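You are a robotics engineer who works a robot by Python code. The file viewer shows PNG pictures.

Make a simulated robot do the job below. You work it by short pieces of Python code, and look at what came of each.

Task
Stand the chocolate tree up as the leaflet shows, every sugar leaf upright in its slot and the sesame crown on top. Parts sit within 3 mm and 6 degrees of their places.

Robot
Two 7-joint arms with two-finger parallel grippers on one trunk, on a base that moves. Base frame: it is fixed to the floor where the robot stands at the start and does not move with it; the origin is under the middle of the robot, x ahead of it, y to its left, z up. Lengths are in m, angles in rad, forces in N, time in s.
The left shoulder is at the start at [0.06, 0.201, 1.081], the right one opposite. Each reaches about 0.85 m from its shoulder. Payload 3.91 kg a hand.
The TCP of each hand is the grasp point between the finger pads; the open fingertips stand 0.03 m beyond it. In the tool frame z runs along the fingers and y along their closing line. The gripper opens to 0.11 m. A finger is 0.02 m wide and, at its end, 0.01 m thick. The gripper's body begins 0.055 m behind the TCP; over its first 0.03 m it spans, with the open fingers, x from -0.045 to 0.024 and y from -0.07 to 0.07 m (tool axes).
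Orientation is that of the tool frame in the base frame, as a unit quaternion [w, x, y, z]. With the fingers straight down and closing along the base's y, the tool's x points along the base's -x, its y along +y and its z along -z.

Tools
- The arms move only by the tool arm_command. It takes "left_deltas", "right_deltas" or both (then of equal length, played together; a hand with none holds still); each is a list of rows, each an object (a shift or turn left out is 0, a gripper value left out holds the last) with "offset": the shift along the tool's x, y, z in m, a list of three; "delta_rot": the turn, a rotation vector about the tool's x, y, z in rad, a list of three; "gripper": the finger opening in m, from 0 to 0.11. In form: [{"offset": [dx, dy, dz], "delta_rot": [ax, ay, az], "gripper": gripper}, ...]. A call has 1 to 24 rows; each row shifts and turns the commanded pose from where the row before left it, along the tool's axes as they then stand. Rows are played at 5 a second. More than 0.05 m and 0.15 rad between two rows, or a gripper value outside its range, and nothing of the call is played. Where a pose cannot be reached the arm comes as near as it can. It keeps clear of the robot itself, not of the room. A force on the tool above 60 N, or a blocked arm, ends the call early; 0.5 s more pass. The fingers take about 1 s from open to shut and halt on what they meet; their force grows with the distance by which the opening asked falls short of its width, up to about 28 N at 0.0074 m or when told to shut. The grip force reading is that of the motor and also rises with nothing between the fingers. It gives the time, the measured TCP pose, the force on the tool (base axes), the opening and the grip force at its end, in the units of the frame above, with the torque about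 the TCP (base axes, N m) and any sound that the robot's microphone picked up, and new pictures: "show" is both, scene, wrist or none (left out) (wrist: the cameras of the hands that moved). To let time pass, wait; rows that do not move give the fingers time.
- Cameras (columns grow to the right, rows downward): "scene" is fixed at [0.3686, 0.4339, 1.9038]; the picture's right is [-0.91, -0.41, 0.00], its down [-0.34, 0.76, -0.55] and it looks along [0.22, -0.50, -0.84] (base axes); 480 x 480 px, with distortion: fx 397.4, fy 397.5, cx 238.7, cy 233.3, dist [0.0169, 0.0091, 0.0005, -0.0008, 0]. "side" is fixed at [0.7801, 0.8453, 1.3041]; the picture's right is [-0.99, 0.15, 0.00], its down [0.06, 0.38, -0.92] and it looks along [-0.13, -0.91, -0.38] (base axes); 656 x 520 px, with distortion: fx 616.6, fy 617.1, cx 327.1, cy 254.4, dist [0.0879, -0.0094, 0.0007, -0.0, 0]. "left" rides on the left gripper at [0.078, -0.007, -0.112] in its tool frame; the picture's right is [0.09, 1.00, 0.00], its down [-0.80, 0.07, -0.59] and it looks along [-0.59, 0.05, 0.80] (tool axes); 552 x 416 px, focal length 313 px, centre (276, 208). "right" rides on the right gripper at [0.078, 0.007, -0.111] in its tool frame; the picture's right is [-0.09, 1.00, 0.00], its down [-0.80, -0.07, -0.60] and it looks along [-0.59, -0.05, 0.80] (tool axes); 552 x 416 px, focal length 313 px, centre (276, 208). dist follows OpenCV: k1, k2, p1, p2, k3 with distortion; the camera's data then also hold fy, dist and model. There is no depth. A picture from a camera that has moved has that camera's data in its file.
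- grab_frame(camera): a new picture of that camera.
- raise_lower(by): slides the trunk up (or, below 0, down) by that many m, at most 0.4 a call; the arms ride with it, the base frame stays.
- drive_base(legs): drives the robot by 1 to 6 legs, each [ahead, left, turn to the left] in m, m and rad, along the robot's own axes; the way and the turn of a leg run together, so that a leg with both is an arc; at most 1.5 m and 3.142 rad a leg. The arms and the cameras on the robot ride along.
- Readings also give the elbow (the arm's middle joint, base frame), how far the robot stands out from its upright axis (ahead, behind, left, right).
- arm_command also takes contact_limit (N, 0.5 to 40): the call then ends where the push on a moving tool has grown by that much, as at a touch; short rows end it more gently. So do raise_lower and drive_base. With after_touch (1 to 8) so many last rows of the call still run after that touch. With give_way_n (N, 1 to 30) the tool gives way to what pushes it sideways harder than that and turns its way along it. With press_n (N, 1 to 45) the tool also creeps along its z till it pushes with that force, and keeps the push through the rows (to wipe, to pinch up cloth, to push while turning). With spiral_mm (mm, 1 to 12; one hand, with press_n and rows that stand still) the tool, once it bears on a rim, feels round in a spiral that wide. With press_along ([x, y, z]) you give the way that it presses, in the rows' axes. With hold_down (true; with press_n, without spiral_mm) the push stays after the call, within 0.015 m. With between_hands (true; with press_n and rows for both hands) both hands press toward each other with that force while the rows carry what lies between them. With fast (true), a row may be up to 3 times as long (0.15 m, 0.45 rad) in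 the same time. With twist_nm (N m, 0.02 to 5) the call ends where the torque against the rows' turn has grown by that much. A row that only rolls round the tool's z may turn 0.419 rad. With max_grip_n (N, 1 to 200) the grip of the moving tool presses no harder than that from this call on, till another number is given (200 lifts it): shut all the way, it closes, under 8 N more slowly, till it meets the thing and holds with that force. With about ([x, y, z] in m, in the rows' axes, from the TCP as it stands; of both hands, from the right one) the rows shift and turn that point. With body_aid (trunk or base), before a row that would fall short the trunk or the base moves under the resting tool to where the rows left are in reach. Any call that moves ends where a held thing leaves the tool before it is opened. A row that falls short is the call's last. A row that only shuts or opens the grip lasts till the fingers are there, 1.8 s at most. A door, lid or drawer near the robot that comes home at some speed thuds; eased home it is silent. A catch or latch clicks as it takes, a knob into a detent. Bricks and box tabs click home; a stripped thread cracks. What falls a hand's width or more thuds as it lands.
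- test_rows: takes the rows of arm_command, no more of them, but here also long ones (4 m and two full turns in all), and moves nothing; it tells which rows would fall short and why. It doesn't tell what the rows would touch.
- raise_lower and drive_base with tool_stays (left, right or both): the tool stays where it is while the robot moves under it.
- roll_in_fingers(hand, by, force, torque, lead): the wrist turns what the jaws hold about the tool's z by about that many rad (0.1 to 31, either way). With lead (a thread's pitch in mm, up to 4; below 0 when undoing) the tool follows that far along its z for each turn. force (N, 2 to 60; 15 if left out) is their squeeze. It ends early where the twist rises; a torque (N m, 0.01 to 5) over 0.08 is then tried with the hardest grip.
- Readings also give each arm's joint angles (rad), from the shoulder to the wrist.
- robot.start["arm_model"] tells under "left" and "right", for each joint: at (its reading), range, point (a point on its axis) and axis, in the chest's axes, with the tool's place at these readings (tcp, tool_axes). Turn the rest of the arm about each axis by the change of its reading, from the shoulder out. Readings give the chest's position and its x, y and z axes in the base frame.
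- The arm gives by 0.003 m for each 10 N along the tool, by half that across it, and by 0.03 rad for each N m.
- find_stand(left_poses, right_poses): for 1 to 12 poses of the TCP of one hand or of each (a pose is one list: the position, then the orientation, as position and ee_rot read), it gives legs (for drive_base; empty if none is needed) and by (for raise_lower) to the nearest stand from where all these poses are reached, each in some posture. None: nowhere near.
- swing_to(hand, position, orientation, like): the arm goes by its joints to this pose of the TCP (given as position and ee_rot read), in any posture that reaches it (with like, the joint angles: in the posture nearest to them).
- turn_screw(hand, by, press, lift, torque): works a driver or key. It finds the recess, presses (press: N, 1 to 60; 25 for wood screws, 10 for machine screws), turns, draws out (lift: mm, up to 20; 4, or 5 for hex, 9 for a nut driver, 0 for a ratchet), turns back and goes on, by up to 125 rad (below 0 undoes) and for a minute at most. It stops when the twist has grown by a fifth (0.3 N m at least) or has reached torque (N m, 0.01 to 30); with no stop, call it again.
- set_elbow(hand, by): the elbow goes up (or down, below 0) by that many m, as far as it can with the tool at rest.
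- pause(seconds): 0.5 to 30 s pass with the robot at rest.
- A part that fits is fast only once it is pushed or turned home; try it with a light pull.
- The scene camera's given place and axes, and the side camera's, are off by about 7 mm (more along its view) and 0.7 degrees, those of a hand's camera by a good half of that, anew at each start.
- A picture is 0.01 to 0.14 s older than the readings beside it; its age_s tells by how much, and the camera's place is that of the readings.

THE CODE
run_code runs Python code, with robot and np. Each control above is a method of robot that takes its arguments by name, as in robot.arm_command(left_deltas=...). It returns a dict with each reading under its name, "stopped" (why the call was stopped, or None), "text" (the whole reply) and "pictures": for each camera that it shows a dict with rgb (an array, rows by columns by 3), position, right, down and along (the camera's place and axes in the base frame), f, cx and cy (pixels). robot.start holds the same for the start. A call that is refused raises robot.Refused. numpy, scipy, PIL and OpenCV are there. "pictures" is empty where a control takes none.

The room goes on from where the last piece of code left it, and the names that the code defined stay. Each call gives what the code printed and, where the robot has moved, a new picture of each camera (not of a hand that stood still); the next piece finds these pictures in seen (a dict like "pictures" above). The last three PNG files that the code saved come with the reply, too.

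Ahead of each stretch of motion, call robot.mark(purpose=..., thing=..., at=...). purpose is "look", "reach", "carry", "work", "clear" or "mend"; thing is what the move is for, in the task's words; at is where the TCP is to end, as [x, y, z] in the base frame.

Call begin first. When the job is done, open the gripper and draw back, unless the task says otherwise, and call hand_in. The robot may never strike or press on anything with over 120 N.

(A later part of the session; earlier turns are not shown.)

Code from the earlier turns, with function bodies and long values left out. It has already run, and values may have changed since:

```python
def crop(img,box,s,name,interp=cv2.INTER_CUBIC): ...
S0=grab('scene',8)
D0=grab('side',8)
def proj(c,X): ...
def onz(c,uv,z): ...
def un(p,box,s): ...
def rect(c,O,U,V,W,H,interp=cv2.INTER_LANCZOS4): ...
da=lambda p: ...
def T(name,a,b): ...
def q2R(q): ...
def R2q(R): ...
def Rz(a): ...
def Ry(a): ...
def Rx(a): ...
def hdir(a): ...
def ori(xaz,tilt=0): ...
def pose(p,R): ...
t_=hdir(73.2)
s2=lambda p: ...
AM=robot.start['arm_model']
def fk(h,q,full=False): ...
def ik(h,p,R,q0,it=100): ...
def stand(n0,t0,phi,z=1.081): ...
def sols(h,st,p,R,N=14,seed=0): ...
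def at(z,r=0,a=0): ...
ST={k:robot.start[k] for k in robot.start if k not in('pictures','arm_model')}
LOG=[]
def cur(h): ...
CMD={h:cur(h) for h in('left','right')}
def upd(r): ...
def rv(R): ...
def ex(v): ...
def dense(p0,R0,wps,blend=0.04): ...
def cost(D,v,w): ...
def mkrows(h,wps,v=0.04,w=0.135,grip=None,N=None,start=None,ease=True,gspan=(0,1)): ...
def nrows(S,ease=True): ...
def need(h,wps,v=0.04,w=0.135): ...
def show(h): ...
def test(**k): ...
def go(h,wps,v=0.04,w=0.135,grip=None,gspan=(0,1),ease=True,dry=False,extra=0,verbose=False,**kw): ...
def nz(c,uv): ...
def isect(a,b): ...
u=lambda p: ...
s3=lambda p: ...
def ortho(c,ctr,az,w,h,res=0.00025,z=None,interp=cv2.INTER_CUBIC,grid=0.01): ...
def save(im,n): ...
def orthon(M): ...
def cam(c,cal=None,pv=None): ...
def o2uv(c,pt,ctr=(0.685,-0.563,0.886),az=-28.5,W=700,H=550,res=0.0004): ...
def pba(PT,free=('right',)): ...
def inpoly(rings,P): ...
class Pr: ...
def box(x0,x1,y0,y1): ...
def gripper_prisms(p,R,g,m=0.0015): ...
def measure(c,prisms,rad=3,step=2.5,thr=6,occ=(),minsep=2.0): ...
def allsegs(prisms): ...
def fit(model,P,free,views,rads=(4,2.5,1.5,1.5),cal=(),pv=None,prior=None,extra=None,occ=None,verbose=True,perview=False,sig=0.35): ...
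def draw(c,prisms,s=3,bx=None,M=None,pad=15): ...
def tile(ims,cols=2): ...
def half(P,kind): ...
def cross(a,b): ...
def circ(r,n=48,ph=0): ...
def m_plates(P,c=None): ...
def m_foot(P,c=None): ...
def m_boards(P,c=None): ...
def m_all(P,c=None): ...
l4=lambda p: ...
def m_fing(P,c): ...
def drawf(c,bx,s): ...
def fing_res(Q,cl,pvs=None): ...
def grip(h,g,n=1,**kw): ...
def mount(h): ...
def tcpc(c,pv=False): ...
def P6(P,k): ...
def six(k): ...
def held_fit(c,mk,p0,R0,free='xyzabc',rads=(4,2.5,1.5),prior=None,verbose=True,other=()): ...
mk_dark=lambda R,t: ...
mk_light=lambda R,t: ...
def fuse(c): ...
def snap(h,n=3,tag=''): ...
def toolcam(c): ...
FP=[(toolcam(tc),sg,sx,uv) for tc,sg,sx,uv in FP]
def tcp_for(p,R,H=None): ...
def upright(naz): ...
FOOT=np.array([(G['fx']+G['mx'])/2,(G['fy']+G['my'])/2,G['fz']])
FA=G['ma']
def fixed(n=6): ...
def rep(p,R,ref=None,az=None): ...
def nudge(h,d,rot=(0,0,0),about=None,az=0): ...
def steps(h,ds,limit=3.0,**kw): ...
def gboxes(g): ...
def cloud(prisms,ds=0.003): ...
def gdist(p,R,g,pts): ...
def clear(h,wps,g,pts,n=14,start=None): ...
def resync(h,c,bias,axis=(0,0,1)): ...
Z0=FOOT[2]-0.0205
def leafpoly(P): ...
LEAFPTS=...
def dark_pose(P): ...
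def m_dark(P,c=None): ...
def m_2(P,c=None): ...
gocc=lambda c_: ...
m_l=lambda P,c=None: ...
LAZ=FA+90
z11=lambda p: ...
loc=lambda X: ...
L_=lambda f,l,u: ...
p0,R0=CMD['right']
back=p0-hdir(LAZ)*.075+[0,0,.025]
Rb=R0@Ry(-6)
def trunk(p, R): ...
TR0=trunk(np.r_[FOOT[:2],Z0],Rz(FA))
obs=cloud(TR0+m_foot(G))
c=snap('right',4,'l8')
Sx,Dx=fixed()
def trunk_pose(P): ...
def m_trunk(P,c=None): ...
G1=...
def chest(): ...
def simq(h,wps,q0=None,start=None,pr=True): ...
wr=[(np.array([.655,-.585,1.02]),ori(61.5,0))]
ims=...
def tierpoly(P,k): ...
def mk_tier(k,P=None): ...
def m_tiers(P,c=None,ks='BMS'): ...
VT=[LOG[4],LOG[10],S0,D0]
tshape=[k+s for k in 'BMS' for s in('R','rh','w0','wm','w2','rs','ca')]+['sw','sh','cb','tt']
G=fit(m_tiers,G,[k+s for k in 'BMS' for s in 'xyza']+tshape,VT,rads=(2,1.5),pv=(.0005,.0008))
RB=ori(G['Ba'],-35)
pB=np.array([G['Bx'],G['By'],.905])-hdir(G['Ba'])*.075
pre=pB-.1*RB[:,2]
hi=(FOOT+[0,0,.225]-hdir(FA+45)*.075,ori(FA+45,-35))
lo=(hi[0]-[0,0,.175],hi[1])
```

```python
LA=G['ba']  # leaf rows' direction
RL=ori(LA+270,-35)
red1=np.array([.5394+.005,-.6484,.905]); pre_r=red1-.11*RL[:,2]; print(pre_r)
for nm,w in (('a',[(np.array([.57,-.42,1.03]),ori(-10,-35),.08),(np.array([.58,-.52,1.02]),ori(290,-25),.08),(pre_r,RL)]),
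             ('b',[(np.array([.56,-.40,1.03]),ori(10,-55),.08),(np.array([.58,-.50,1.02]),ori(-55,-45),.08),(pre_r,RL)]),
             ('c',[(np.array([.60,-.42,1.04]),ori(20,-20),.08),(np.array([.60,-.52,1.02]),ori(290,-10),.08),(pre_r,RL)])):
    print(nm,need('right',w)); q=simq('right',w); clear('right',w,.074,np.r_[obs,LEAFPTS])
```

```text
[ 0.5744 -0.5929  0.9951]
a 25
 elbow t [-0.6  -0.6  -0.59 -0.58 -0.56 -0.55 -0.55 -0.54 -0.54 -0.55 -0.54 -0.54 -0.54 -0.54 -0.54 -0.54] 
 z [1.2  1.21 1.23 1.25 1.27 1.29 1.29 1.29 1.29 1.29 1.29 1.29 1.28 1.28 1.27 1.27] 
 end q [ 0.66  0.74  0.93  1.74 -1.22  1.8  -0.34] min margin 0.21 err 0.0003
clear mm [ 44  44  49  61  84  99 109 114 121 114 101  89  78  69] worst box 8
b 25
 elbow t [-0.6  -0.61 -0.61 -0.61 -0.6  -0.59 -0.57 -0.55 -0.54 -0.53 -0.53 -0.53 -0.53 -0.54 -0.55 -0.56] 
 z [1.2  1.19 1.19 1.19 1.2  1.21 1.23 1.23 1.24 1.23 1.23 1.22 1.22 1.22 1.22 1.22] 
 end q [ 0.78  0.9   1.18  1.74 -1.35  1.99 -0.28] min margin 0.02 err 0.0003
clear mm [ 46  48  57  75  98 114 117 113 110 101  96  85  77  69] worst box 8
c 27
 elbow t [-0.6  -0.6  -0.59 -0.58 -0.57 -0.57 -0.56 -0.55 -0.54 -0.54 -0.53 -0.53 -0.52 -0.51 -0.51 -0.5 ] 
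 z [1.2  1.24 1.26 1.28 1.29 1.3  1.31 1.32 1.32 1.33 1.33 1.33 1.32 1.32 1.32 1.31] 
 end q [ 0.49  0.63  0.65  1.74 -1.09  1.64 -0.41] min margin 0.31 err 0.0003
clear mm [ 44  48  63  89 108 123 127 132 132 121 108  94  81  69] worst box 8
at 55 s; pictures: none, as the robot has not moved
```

```python
def go2(wl,wr,gl=None,gr=None,v=.04,w=.135,**kw):
    N=max(need('left',wl,v,w),need('right',wr,v,w)); assert N<=24,N
    rl=mkrows('left',wl,v,w,N=N,grip=gl); rr=mkrows('right',wr,v,w,N=N,grip=gr)
    tr=robot.test_rows(left_deltas=rl,right_deltas=rr)['text']; print(N,tr); assert 'every row' in tr
    r=upd(robot.arm_command(left_deltas=rl,right_deltas=rr,**kw))
    CMD['left']=(np.array(wl[-1][0],float),wl[-1][1]); CMD['right']=(np.array(wr[-1][0],float),wr[-1][1]); show('left'); show('right')
    if r['stopped']: print(r['text'])
    return r
pB=np.array([G['Bx'],G['By'],G['Bz']-.004])-hdir(G['Ba'])*.052; RB=ori(G['Ba'],-35); pB=pB-.0175*RB[:,2]
print(pB,'lowest',(pB+RB@[-.0096,0,.03])[2])
robot.mark(purpose='reach',thing='large tier',at=pB.tolist())
go2([(np.array([.69,.16,1.05]),ori(170,0))],[(np.array([.60,-.42,1.04]),ori(20,-20),.08),(np.array([.60,-.52,1.02]),ori(290,-10))],gl=.06,gr=.03)
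snap('left',4,'L2'); snap('right',4,'r0')
```

```text
[0.8196 0.1516 0.9023] lowest 0.87224752096053
20 every row is in reach
left t 59.9 p [0.6885 0.1591 1.0493] err mm [-1.5 -0.9 -0.7] deg [-0.09  0.24 -0.1 ] F [-0.7, 0.2, -0.4] M [-0.02, 0.0, -0.04] g 0.0599 0.0 q [ 0.18  0.68 -0.17  0.99 -0.23  1.38 -0.5 ] el [0.3961, 0.0619, 1.3151] stop None
right t 59.9 p [ 0.6005 -0.5199  1.0206] err mm [0.5 0.1 0.6] deg [-0.07  0.11  0.09] F [-0.3, -0.5, 1.0] M [0.0, -0.01, -0.03] g 0.0302 0.1 q [ 0.69  0.51  0.97  1.84 -0.98  1.3  -1.2 ] el [0.3567, -0.67, 1.3281] stop None
snap 23 left L2 cam in tool [  77.98   -6.25 -111.39]
   fused - cmd [-1.55 -0.63 -0.51] [-0.14  0.18 -0.  ]
snap 24 right r0 cam in tool [  77.24    5.81 -110.94]
   fused - cmd [0.8  0.62 0.39] [-0.08  0.16  0.02]
at 60 s; pictures: scene, right, left, side
```

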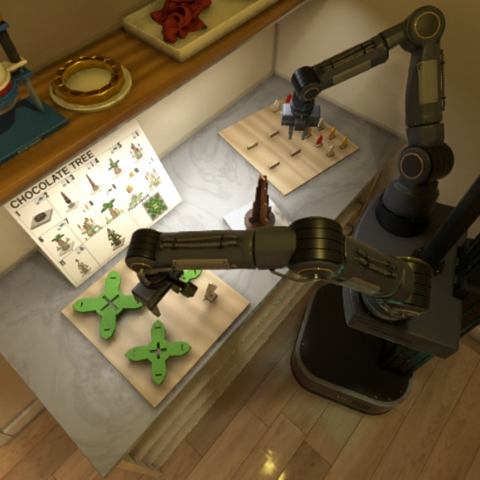

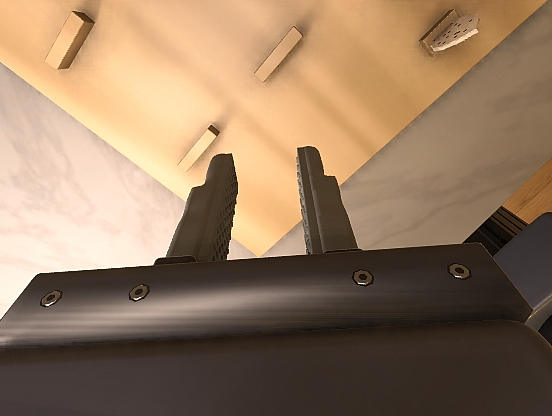

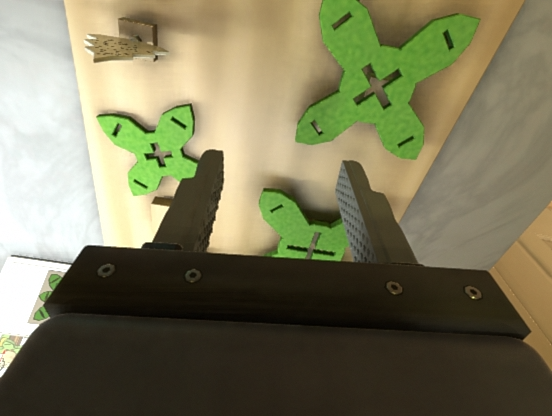

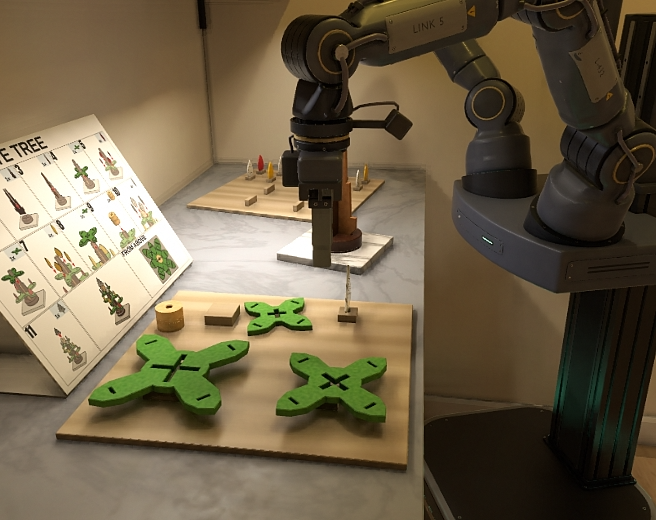

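```python
go2([(np.array([.765,.135,1.01]),ori(90,-12))],[(pre_r,RL)],gr=.02)
snap('left',4,'L3'); snap('right',4,'r1')
```

```text
13 every row is in reach
left t 63.0 p [0.7627 0.135  1.0073] err mm [-2.3  0.  -2.7] deg [ 0.1   0.26 -0.14] F [1.1, -0.3, -0.1] M [-0.02, -0.01, 0.03] g 0.0599 0.1 q [ 0.14  0.94 -0.02  0.75 -0.55  1.39 -1.7 ] el [0.4573, 0.0418, 1.2601] stop None
right t 63.0 p [ 0.5751 -0.5936  0.9955] err mm [ 0.7 -0.7  0.4] deg [-0.01  0.13  0.23] F [-0.4, -0.4, 0.2] M [0.01, -0.02, -0.03] g 0.0204 0.0 q [ 0.47  0.62  0.64  1.74 -1.08  1.64 -0.42] el [0.3994, -0.6441, 1.3116] stop None
snap 25 left L3 cam in tool [  77.1    -3.69 -110.68]
   fused - cmd [-0.88 -0.33 -2.93] [ 0.02  0.3  -0.09]
snap 26 right r1 cam in tool [  76.77    5.88 -111.4 ]
   fused - cmd [ 1.37 -0.39  0.09] [-0.01  0.11  0.23]
at 63 s; pictures: scene, right, left, side
```

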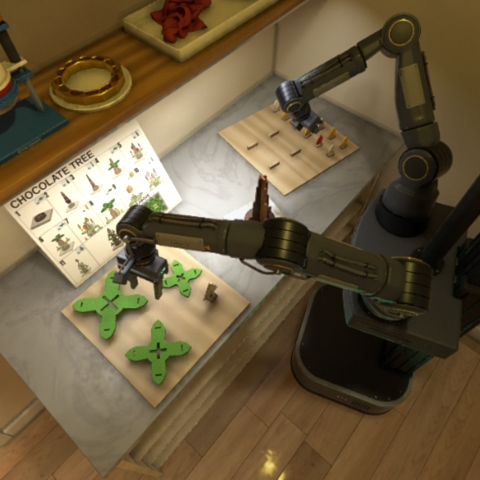

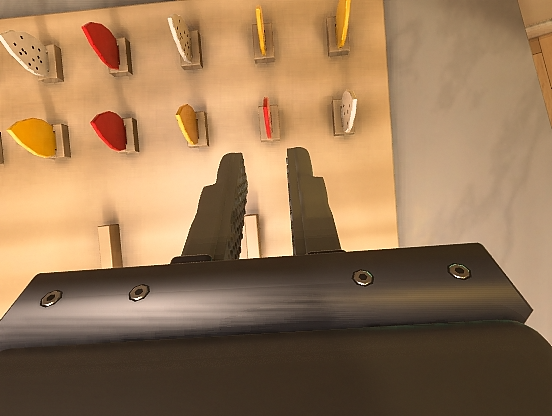

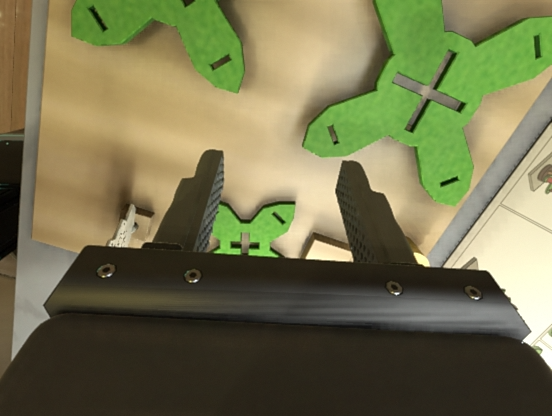

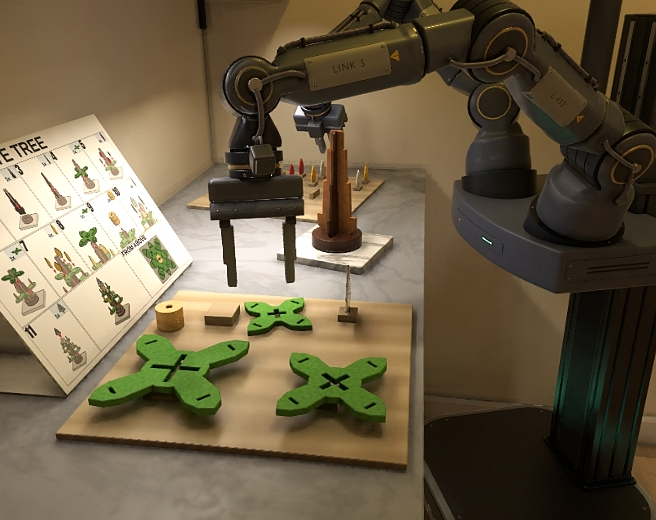

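```python
def gripper_prisms(p,R,g,m=0.0015):
    out=[]
    for sg in (1,-1):
        y=lambda a,b:(min(sg*a,sg*b),max(sg*a,sg*b))
        out.append(Pr([box(-.0098-m,.0098+m,*y(g/2-m*.5,g/2+.0105+m))],-.06,.030+m,R,p,use=False))
        out.append(Pr([box(-.0098-m,.0098+m,*y(g/2,g/2+.016+m))],-.06,.010+m,R,p,use=False))
        out.append(Pr([box(-.011-m,.011+m,*y(g/2,g/2+.02+m))],-.06,-.012,R,p,use=False))
    out.append(Pr([box(-.045,.0225,-.075,.075)],-.10,-.0525,R,p,use=False))
    return out
mount('left') if False else None
def m_L(P,c=None): return m_tiers(P)+m_boards(P)[1:]
VL=[LOG[i] for i in (4,10,23,25)]+[D0]
FPL=[f for f in FP if f[0]['hand']=='left']
def fingL(Q,cl,pvs=None): return np.concatenate([(proj(cam(tc,cl.get(tc['hand'])),[sx*Q['gw'],sg*(tc['g']/2+Q['gy']),Q['gz']])[0]-uv)/.35 for tc,sg,sx,uv in FPL])
tp=[k+s for k in 'BMS' for s in 'xyza']; tshape2=tshape+[k+s for k in 'BMS' for s in('rm',)]
G=fit(m_L,G,tp+tshape2+['cx','cy','ca','cw','ch'],VL,rads=(4,3,2,1.5),cal=('left',),pv=(.00045,.0008),extra=fingL)
save(tile([draw(c_,m_tiers(G),800) for c_ in VL[2:4]]),'a.png')
```

```text
Bx=0.8740(0.0001) By=0.1813(0.0002) Bz=0.8922(0.0002) Ba=28.3988(0.0606) Mx=0.6889(0.0002) My=0.2406(0.0001) Mz=0.8917(0.0002) Ma=31.3263(0.0702) Sx=0.7422(0.0002) Sy=0.0297(0.0002) Sz=0.8758(0.0003) Sa=-43.4010(0.1386) BR=0.1006(0.0003) Brh=0.0403(0.0001) Bw0=0.0175(0.0001) Bwm=0.0203(0.0001) Bw2=0.0135(0.0002) Brs=0.0757(0.0001) Bca=0.0300(0.0002) MR=0.0833(0.0003) Mrh=0.0315(0.0002) Mw0=0.0156(0.0001) Mwm=0.0187(0.0001) Mw2=0.0124(0.0002) Mrs=0.0601(0.0001) Mca=0.0209(0.0002) SR=0.0643(0.0005) Srh=0.0241(0.0002) Sw0=0.0136(0.0003) Swm=0.0163(0.0003) Sw2=0.0093(0.0003) Srs=0.0438(0.0002) Sca=0.0139(0.0003) sw=0.0021(0.0001) sh=0.0078(0.0001) cb=0.0040(0.0001) tt=0.0010(0.0003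) Brm=0.0716(0.0005) Mrm=0.0559(0.0005) Srm=0.0396(0.0008) cx=0.7632(0.0001) cy=0.1325(0.0001) ca=-16.6726(0.0352) cw=0.1885(0.0001) ch=0.1786(0.0001)
left mm [-2.1  -2.9  -5.41] deg [-0.298 -0.255 -0.092] sd [0.18 0.18 0.21] [0.048 0.046 0.043]
  view 4 228 med 0.18 (array([0.39, 0.24, 0.54]), array([ 0.024, -0.039,  0.004]))
  view 10 365 med 0.19 (array([ 1.2 , -0.74, -1.05]), array([-0.062, -0.01 ,  0.004]))
  view 23 739 med 0.17 (array([ 0.84, -0.34,  0.35]), array([-0.018,  0.003,  0.052]))
  view 25 832 med 0.16 (array([ 1.38, -0.73,  1.01]), array([-0.031,  0.009, -0.065]))
  view side 904 med 0.3 (array([-0.,  0., -0.]), array([ 0.,  0., -0.]))
at 63 s; pictures: a.png
```

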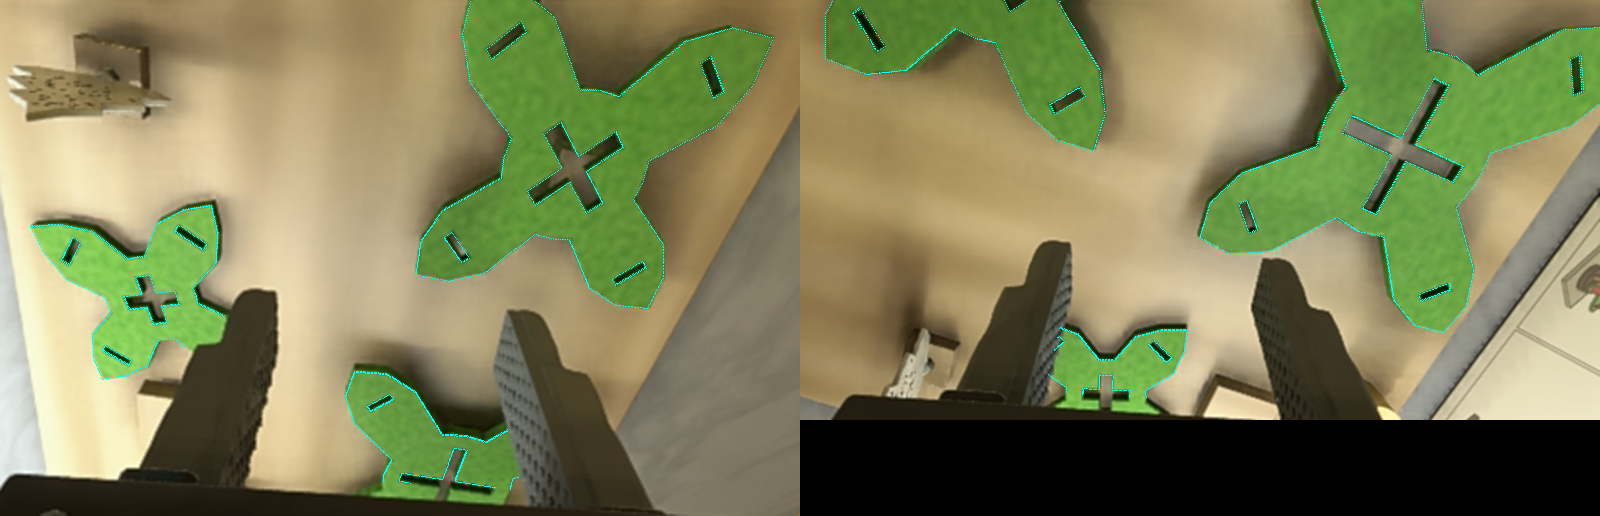

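```python
G['tt']=.008
def m_big(P,c=None): return m_tiers(P)+m_boards(P)+m_foot(P)
VL=[LOG[i] for i in (0,4,10,23,25,3,5,22)]+[D0,S0]
ts=[k for k in tshape2 if k!='tt']
trunk_occ=lambda c_:(m_trunk(G)[:2] if c_.get('id',0)>=22 else m_plates(G))
G=fit(m_big,G,tp+ts+['cx','cy','ca','cw','ch','mx','my','ma','fx','fy','bx','by','ba','bz'],VL,rads=(2,1.5,1.5),cal=('left','side','scene'),pv=(.00045,.0008),extra=fingL,occ=trunk_occ)
save(tile([draw(c_,m_tiers(G),800) for c_ in VL[3:5]]),'a.png')
```

```text
Bx=0.8726(0.0003) By=0.1823(0.0003) Bz=0.8917(0.0002) Ba=28.4917(0.0600) Mx=0.6873(0.0003) My=0.2412(0.0003) Mz=0.8915(0.0002) Ma=31.4303(0.0659) Sx=0.7408(0.0002) Sy=0.0308(0.0003) Sz=0.8758(0.0002) Sa=-43.2771(0.1163) BR=0.1012(0.0003) Brh=0.0405(0.0001) Bw0=0.0177(0.0001) Bwm=0.0205(0.0001) Bw2=0.0140(0.0002) Brs=0.0759(0.0001) Bca=0.0300(0.0002) MR=0.0835(0.0003) Mrh=0.0315(0.0002) Mw0=0.0157(0.0001) Mwm=0.0188(0.0001) Mw2=0.0123(0.0002) Mrs=0.0600(0.0001) Mca=0.0209(0.0002) SR=0.0643(0.0004) Srh=0.0243(0.0002) Sw0=0.0137(0.0002) Swm=0.0167(0.0002) Sw2=0.0096(0.0003) Srs=0.0438(0.0002) Sca=0.0139(0.0003) sw=0.0019(0.0001) sh=0.0077(0.0001) cb=0.0038(0.0001) Brm=0.0719(0.0005) Mrm=0.0558(0.0005) Srm=0.0398(0.0006) cx=0.7621(0.0003) cy=0.1335(0.0003) ca=-16.5355(0.0445) cw=0.1889(0.0002) ch=0.1788(0.0002) mx=0.6092(0.0002) my=-0.2381(0.0002) ma=-33.2666(0.0559) fx=0.6089(0.0003) fy=-0.2382(0.0002) bx=0.6598(0.0004) by=-0.6285(0.0003) ba=-28.4025(0.0743) bz=0.8662(0.0001)
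left mm [-2.55 -2.87 -5.57] deg [-0.277 -0.114 -0.125] sd [0.16 0.16 0.22] [0.041 0.041 0.036]
side mm [-1.03  3.25  0.9 ] deg [ 0.137 -0.228  0.201] sd [0.74 0.42 0.91] [0.021 0.043 0.032]
scene mm [-2.78  4.56  3.9 ] deg [ 0.292 -0.174  0.068] sd [2.58 2.44 1.1 ] [0.108 0.117 0.079]
  view 0 248 med 0.18 (array([ 0.09, -0.31,  0.11]), array([-0.018, -0.009, -0.026]))
  view 4 517 med 0.19 (array([0.01, 0.34, 0.34]), array([ 0.03 , -0.022, -0.007]))
  view 10 434 med 0.21 (array([ 0.15, -0.21, -0.75]), array([-0.024,  0.023,  0.016]))
  view 23 849 med 0.18 (array([-0.23,  0.13,  0.16]), array([-0.003,  0.034,  0.058]))
  view 25 967 med 0.19 (array([-0.13, -0.1 ,  0.92]), array([-0.023,  0.036, -0.027]))
  view 3 447 med 0.15 (array([0.62, 0.01, 0.76]), array([-0.012, -0.052, -0.016]))
  view 5 342 med 0.1 (array([-0.25,  0.9 , -0.41]), array([0.032, 0.025, 0.021]))
  view 22 334 med 0.21 (array([-0.28, -0.76, -0.07]), array([-0.026,  0.011, -0.017]))
  view side 1446 med 0.18 (array([ 0.,  0., -0.]), array([-0., -0.,  0.]))
  view scene 624 med 0.3 (array([ 0.,  0., -0.]), array([-0., -0.,  0.]))
at 63 s; pictures: a.png
```

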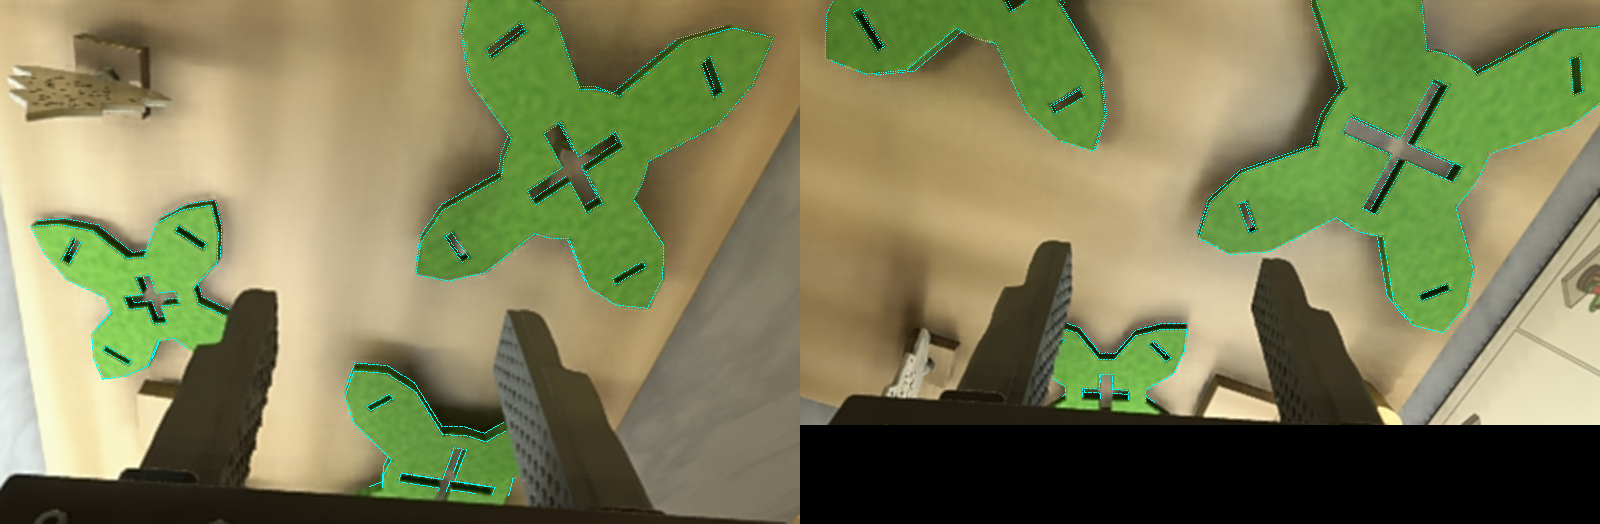

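```python
FOOT=np.array([(G['fx']+G['mx'])/2,(G['fy']+G['my'])/2,G['fz']]); FA=G['ma']
RB=ori(G['Ba'],-35); gB=np.array([G['Bx'],G['By'],G['Bz']-.004])-hdir(G['Ba'])*.054; pB=gB-.0195*RB[:,2]
bias=np.array([-.001,-.0003,-.0015])
wl=[(pB-bias+[0,0,.05]-.02*RB[:,2],RB,.025),(pB-bias,RB)]
ob=cloud(m_tiers(G)); clear('left',wl,.06,ob); simq('left',wl)
robot.mark(purpose='reach',thing='large tier',at=pB.tolist())
go('left',wl,v=.025); c=snap('left',4,'B1')
Q=fit(lambda P,c:m_tiers(P,ks='B'),G,['Bx','By','Ba','Bz'],[c],rads=(4,2.5,1.5))
g_=np.array([Q['Bx'],Q['By'],Q['Bz']-.004])-hdir(Q['Ba'])*.054
print('grip point in tool',c['R'].T@(g_-c['tcp']),'yaw diff',np.degrees(np.arcsin(c['R'][:,1]@hdir(Q['Ba']))))
save(draw(c,m_tiers(Q,ks='B'),1000),'a.png')
```

```text
clear mm [85 82 79 75 72 69 66 63 59 56 53 40 15 10] worst box 9
 elbow t [0.17 0.17 0.17 0.18 0.18 0.19 0.2  0.2  0.2  0.2  0.2 ] 
 z [1.26 1.27 1.28 1.28 1.28 1.28 1.27 1.27 1.26 1.25 1.24] 
 end q [ 0.26  0.95  0.01  1.15 -0.95  0.48 -2.32] min margin 0.62 err 0.0003
left t 66.2 p [0.8158 0.1515 0.9034] err mm [-0.5  0.  -1.8] deg [-0.37  0.09 -0.07] F [-0.5, 0.3, 0.6] M [0.03, -0.01, 0.01] g 0.0599 0.0 q [ 0.26  0.94  0.02  1.16 -0.94  0.48 -2.33] el [0.4464, 0.0779, 1.2471] stop None
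snap 27 left B1 cam in tool [  78.94   -7.07 -111.66]
   fused - cmd [-0.24  0.41 -1.17] [-0.38  0.09  0.01]
Bx=0.8744(0.0000) By=0.1824(0.0000) Ba=28.5820(0.0305) Bz=0.8909(0.0001)
  view 27 754 med 0.39 
grip point in tool [-0.      0.001   0.0208] yaw diff -0.08257881855186656
at 66 s; pictures: scene, left, side, a.png
```

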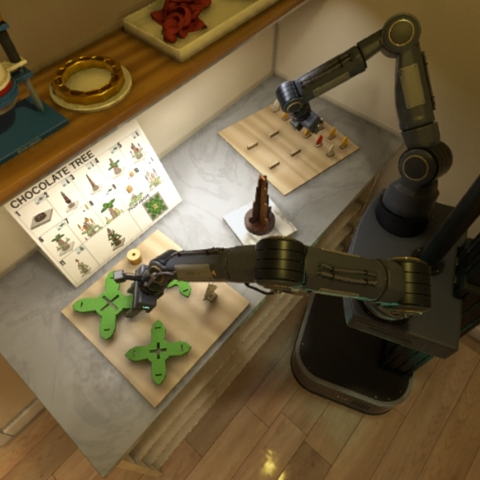

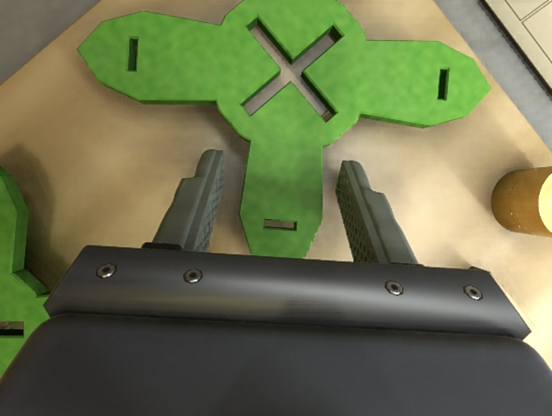

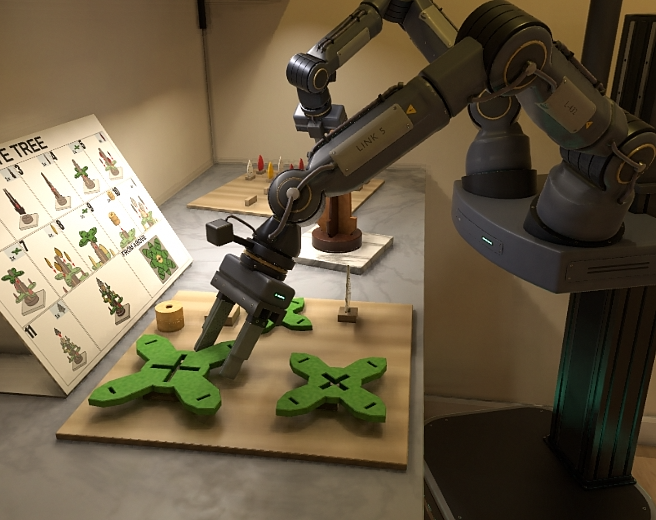

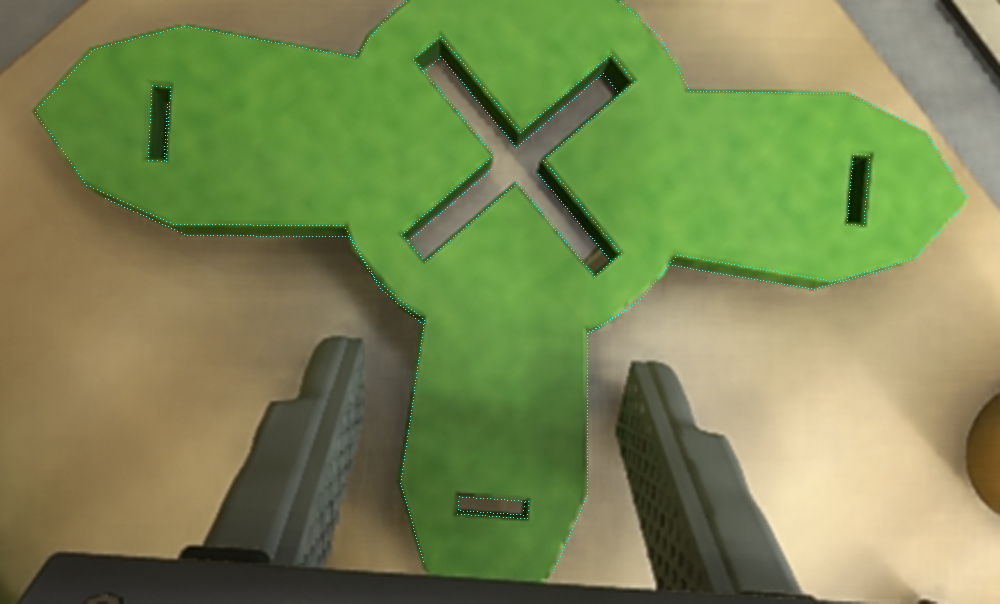

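```python
G=fit(m_tiers,G,['Bx','By','Ba','Bz']+[k for k in ts if k[0] not in 'MS'],[LOG[23],LOG[25],LOG[27]],rads=(2,1.5,1.5),pv=(.0005,.0008))
p0,R0=CMD['left']
r=upd(robot.arm_command(left_deltas=[{'offset':[0,.0009,.0008]},{'gripper':0.0}],max_grip_n=200)); CMD['left']=(p0+R0@[0,.0009,.0008],R0); show('left')
c=snap('left',4,'B2'); tc=toolcam(c)
pw,Rw=np.array([G['Bx'],G['By'],G['Bz']]),Rz(G['Ba'])
ph,Rh=held_fit(tc,mk_tier('B'),c['R'].T@(pw-c['tcp']),c['R'].T@Rw,rads=(5,3,2,1.5)); HL=(ph,Rh); print(ph,Rh)
robot.mark(purpose='carry',thing='large tier',at=(FOOT-hdir(FA+45)*.065+[0,0,.055]).tolist())
p0,R0=CMD['left']; go('left',[(p0+[0,0,.015],R0)],v=.007)
c=snap('left',4,'B3'); tc=toolcam(c)
ph,Rh=held_fit(tc,mk_tier('B'),*HL,rads=(5,3,2,1.5)); print(ph,Rh)
save(draw(tc,mk_tier('B')(Rh,ph),900),'a.png')
```

```text
Bx=0.8733(0.0002) By=0.1823(0.0001) Ba=28.5481(0.0403) Bz=0.8907(0.0003) BR=0.1018(0.0003) Brh=0.0406(0.0001) Bw0=0.0178(0.0001) Bwm=0.0207(0.0001) Bw2=0.0144(0.0002) Brs=0.0759(0.0002) Bca=0.0300(0.0001) sw=0.0019(0.0000) sh=0.0076(0.0001) cb=0.0038(0.0000) Brm=0.0718(0.0004)
  view 23 659 med 0.23 (array([-0.24,  0.22,  0.1 ]), array([-0.031,  0.032,  0.029]))
  view 25 766 med 0.27 (array([ 0.  , -0.13,  1.01]), array([-0.004,  0.035, -0.005]))
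  view 27 781 med 0.35 (array([-1.21, -0.17,  0.21]), array([-0.042,  0.012, -0.016]))
left t 67.5 p [0.8153 0.1505 0.9029] err mm [-1.8 -0.4 -1.6] deg [-0.2  -0.13 -0.03] F [-0.9, 1.1, 0.0] M [-0.04, 0.01, -0.03] g 0.0393 26.4 q [ 0.26  0.94  0.01  1.16 -0.95  0.47 -2.32] el [0.4476, 0.074, 1.2481] stop None
snap 28 left B2 cam in tool [  80.89   -7.03 -110.27]
   fused - cmd [-0.72  0.49 -1.02] [-0.23 -0.03  0.06]
hx=0.0014(0.0001) hy=-0.0005(0.0000) hz=-0.0016(0.0002) ha=1.9880(0.0980) hb=-3.4483(0.2275) hc=0.5590(0.0435)
  view 28 600 med 0.38 
[0.046  0.0005 0.0496] [[ 0.853   0.013   0.5218]
 [-0.0084 -0.9992  0.0387]
 [ 0.5219 -0.0374 -0.8522]]
left t 68.7 p [0.8161 0.1505 0.9198] err mm [-1.  -0.4  0.3] deg [-0.15  0.26 -0.1 ] F [0.2, -0.4, -0.8] M [-0.02, 0.04, 0.02] g 0.039 26.0 q [ 0.26  0.92  0.04  1.16 -0.93  0.5  -2.35] el [0.4446, 0.0751, 1.2509] stop None
snap 29 left B3 cam in tool [  78.17   -8.01 -109.47]
   fused - cmd [-0.56  0.42 -0.22] [-0.21  0.2  -0.  ]
hx=-0.0019(0.0001) hy=-0.0003(0.0001) hz=-0.0015(0.0002) ha=0.7594(0.1600) hb=-0.7090(0.2467) hc=0.0489(0.0508)
  view 29 332 med 0.41 
[0.0436 0.0007 0.05  ] [[ 0.8594  0.0192  0.511 ]
 [-0.0087 -0.9986  0.0521]
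 [ 0.5113 -0.0492 -0.858 ]]
at 69 s; pictures: scene, left, side, a.png
```

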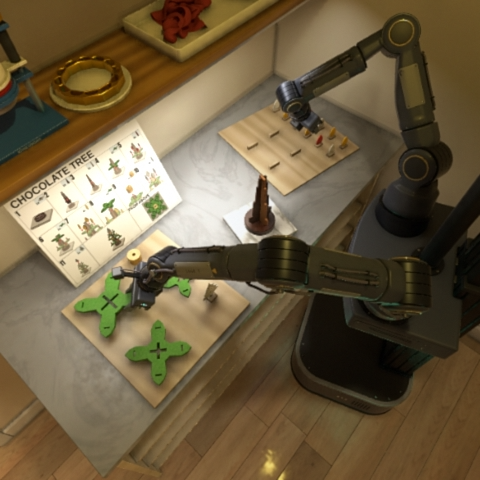

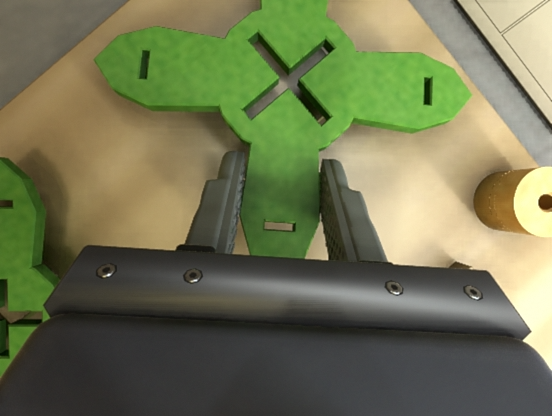

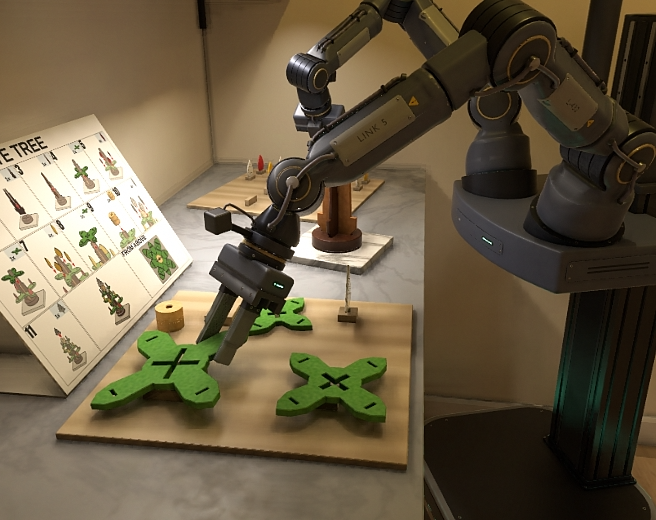

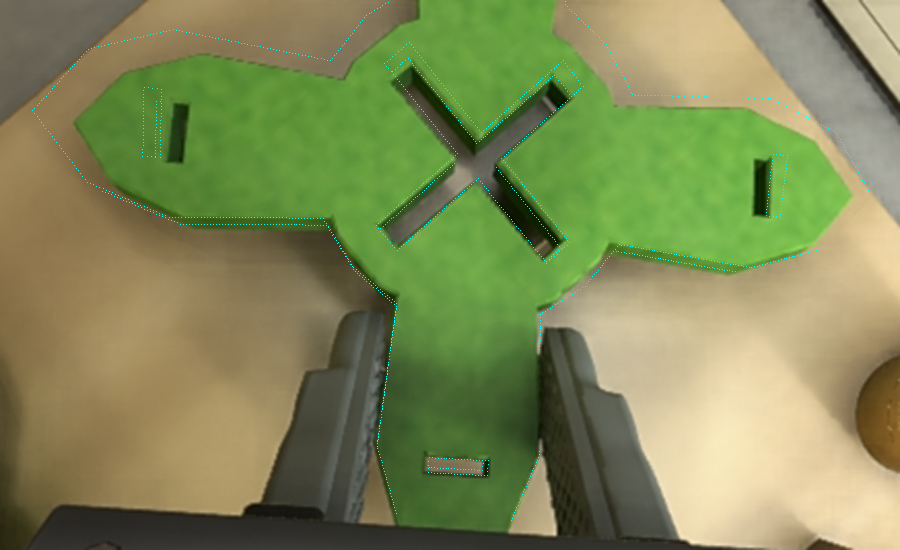

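```python
robot.mark(purpose='mend',thing='large tier',at=p0.tolist())
go('left',[(p0+[0,0,.0005],R0)],v=.005)
grip('left',.062)
c=snap('left',4,'B4')
Q=fit(lambda P,c:m_tiers(P,ks='B'),G,['Bx','By','Ba','Bz'],[c],rads=(6,4,2.5,1.5))
tc=toolcam(c); ph,Rh=held_fit(c,mk_tier('B'),np.array([Q['Bx'],Q['By'],Q['Bz']]),Rz(Q['Ba']),rads=(2,1.5))
save(draw(c,m_tiers(Q,ks='B'),1000),'a.png')
crop(c['rgb'],(200,0,380,170),6,'b.png')
```

```text
left t 69.9 p [0.8143 0.1518 0.9037] err mm [-2.8  0.9 -1.3] deg [-0.17  0.03 -0.26] F [1.7, -0.3, 0.1] M [0.04, -0.07, -0.02] g 0.039 26.4 q [ 0.26  0.94  0.01  1.16 -0.95  0.47 -2.32] el [0.449, 0.0742, 1.2413] stop None
left t 70.7 p [0.8157 0.1513 0.9029] err mm [-1.4  0.4 -2.1] deg [-0.1   0.05 -0.12] F [0.0, -0.6, -0.6] M [0.01, -0.01, 0.01] g 0.0619 0.0 q [ 0.26  0.95  0.01  1.16 -0.95  0.47 -2.32] el [0.4524, 0.0713, 1.246] stop None
snap 30 left B4 cam in tool [  79.68   -6.25 -109.52]
   fused - cmd [-0.31  0.8  -2.18] [-0.13  0.11 -0.03]
Bx=0.8750(0.0000) By=0.1830(0.0000) Ba=28.5266(0.0328) Bz=0.8897(0.0001)
  view 30 750 med 0.45 
hx=-0.0002(0.0000) hy=-0.0001(0.0000) hz=0.0003(0.0001) ha=0.4130(0.0577) hb=-1.9652(0.1883) hc=0.0728(0.0312)
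  view 30 747 med 0.31
at 71 s; pictures: scene, left, side, a.png, b.png
```

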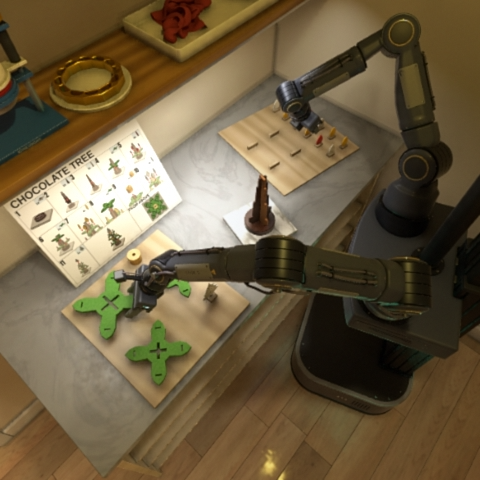

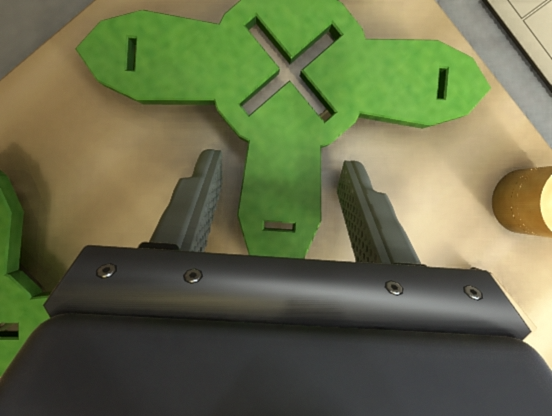

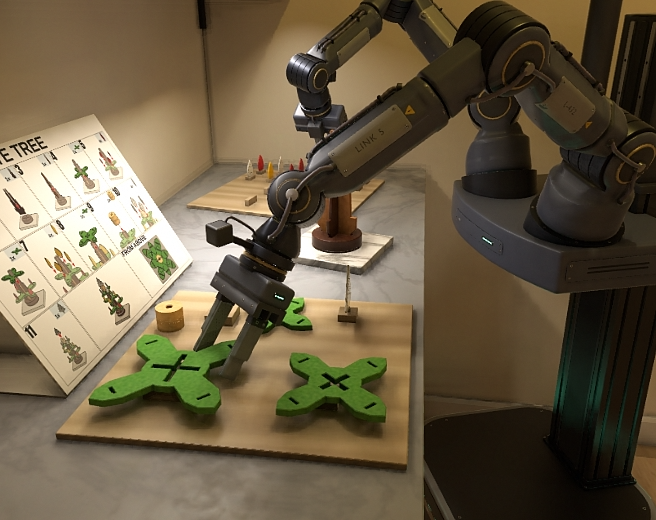

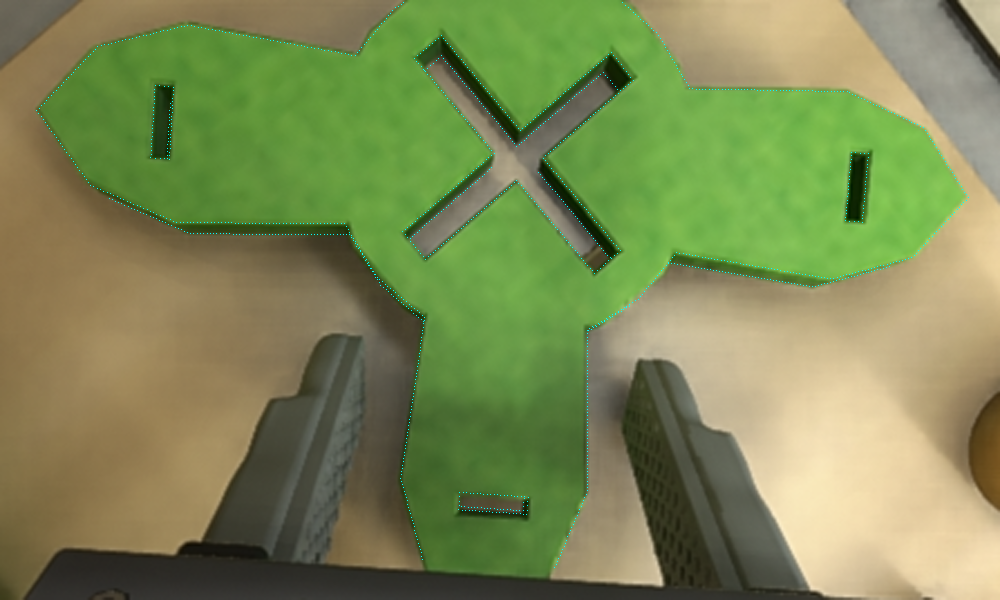

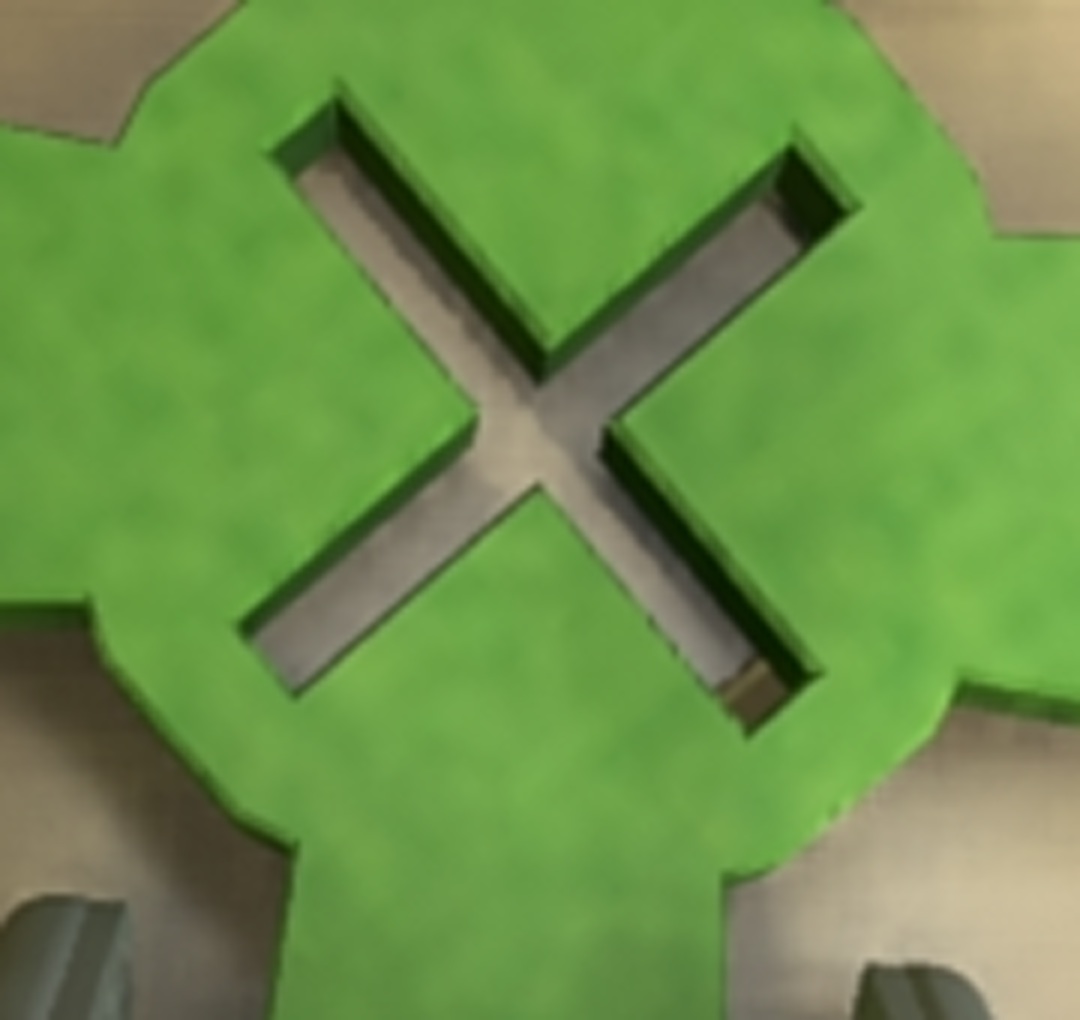

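```python
cc=cam(c); z6=lambda p:un(p,(200,0),6)
for p in ((90,600),(105,660),(235,815),(297,845),(725,878),(775,875),(930,735),(958,680),(113,145),(148,85),(995,235),(975,170)):
    X=(onz(cc,z6(p),Q['Bz']-.0008)[0]-[Q['Bx'],Q['By'],0])@Rz(Q['Ba']); print(p,np.round(X[:2]*1e3,1),round(np.hypot(*X[:2])*1e3,1),round(np.degrees(np.arctan2(X[1],X[0])),1))
def tierpoly(P,k):
    Rr,rh,w0,rm,wm,r2,w2,hf,hw=[P[k+s] for s in('R','rh','w0','rm','wm','r2','w2','hf','hw')]
    r0=np.sqrt(rh*rh-w0*w0); arm=[(r0,-w0),(rm,-wm),(r2,-w2),(Rr,0),(r2,w2),(rm,wm),(r0,w0),((hf+hw)*.7071,(hf-hw)*.7071),((hf-hw)*.7071,(hf+hw)*.7071)]
    rot=lambda pts,a:(np.array(pts)@Rz(a)[:2,:2].T).tolist()
    out=sum([rot(arm,90*i) for i in range(4)],[])
    rs=P[k+'rs']; sl=[rot(box(rs-P['sw'],rs+P['sw'],-P['sh'],P['sh']),90*i) for i in range(4)]
    return [out,rot(cross(P[k+'ca'],P['cb']),0 if k=='M' else 45)]+sl
G.update(Bhf=.0402,Bhw=.008,Mhf=.031,Mhw=.006,Shf=.024,Shw=.003,tt=.0066)
G=fit(m_tiers,G,tp+ts+['Bhf','Mhf','Shf','Br2','Mr2','tt'],[LOG[23],LOG[25],LOG[27],LOG[10],LOG[4]],rads=(1.5,1.5,1.5),pv=(.0005,.0008),prior={'Br2':(.09,.002),'Mr2':(.072,.002)})
Q=fit(lambda P,c:m_tiers(P,ks='B'),G,['Bx','By','Ba','Bz'],[c],rads=(3,2,1.5))
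ph,Rh=held_fit(c,mk_tier('B'),np.array([Q['Bx'],Q['By'],Q['Bz']]),Rz(Q['Ba']),rads=(2,1.5))
save(draw(c,m_tiers(Q,ks='B'),1400,M=fit.M[0]),'a.png')
```

```text
(90, 600) [-17.6  35.6] 39.7 116.3
(105, 660) [-22.2  34.1] 40.7 123.1
(235, 815) [-33.8  22.8] 40.8 146.0
(297, 845) [-35.8  17.6] 39.9 153.8
(725, 878) [-35.7 -17.7] 39.8 -153.6
(775, 875) [-35.1 -21.8] 41.4 -148.1
(930, 735) [-22.6 -33.9] 40.7 -123.7
(958, 680) [-17.9 -35.8] 40.1 -116.5
(113, 145) [18.6 36.1] 40.6 62.7
(148, 85) [23.6 33.6] 41.1 55.0
(995, 235) [ 18.4 -36. ] 40.4 -62.9
(975, 170) [ 23.5 -33.9] 41.2 -55.3
code56:7: RuntimeWarning: invalid value encountered in sqrt
  r0=np.sqrt(rh*rh-w0*w0); arm=[(r0,-w0),(rm,-wm),(r2,-w2),(Rr,0),(r2,w2),(rm,wm),(r0,w0),((hf+hw)*.7071,(hf-hw)*.7071),((hf-hw)*.7071,(hf+hw)*.7071)]
Bx=0.8745(0.0005) By=0.1827(0.0003) Bz=0.8895(0.0005) Ba=28.5074(0.0376) Mx=0.6877(0.0003) My=0.2416(0.0003) Mz=0.8902(0.0005) Ma=31.4476(0.0600) Sx=0.7414(0.0003) Sy=0.0305(0.0003) Sz=0.8745(0.0005) Sa=-43.4508(0.0368) BR=0.1024(0.0003) Brh=0.0403(0.0003) Bw0=0.0181(0.0001) Bwm=0.0211(0.0001) Bw2=0.0141(0.0002) Brs=0.0763(0.0002) Bca=0.0298(0.0001) MR=0.0837(0.0003) Mrh=0.0316(0.0005) Mw0=0.0159(0.0001) Mwm=0.0190(0.0001) Mw2=0.0120(0.0003) Mrs=0.0604(0.0001) Mca=0.0210(0.0002) SR=0.0648(0.0004) Srh=0.8609(0.2744) Sw0=0.1355(0.0388) Swm=0.0161(0.0002) Sw2=0.0099(0.0003) Srs=0.0440(0.0002) Sca=0.0137(0.0003) sw=0.0018(0.0001) sh=0.0075(0.0001) cb=0.0036(0.0000) Brm=0.0721(0.0003) Mrm=0.0559(0.0004) Srm=0.0409(0.0006) Bhf=0.0402(0.0001) Mhf=0.0313(0.0002) Shf=0.0223(0.0001) Br2=0.0912(0.0003) Mr2=0.0729(0.0005) tt=0.0071(0.0001)
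  view 23 856 med 0.24 (array([-0.33,  0.31,  0.06]), array([-0.025,  0.016,  0.026]))
  view 25 853 med 0.2 (array([ 0.61, -0.08,  0.8 ]), array([ 0.009,  0.006, -0.01 ]))
  view 27 785 med 0.14 (array([-0.28, -0.28, -0.28]), array([-0.   ,  0.012, -0.003]))
  view 10 337 med 0.22 (array([-0.09, -0.3 , -0.68]), array([-0.027,  0.036, -0.01 ]))
  view 4 379 med 0.28 (array([0.09, 0.36, 0.1 ]), array([0.019, 0.   , 0.004]))
Bx=0.8753(0.0000) By=0.1833(0.0000) Ba=28.3919(0.0292) Bz=0.8892(0.0001)
  view 30 732 med 0.29 
hx=0.0001(0.0000) hy=-0.0001(0.0000) hz=-0.0003(0.0001) ha=0.1557(0.0529) hb=-1.2565(0.1573) hc=0.1182(0.0305)
  view 30 733 med 0.15
at 71 s; pictures: a.png
```

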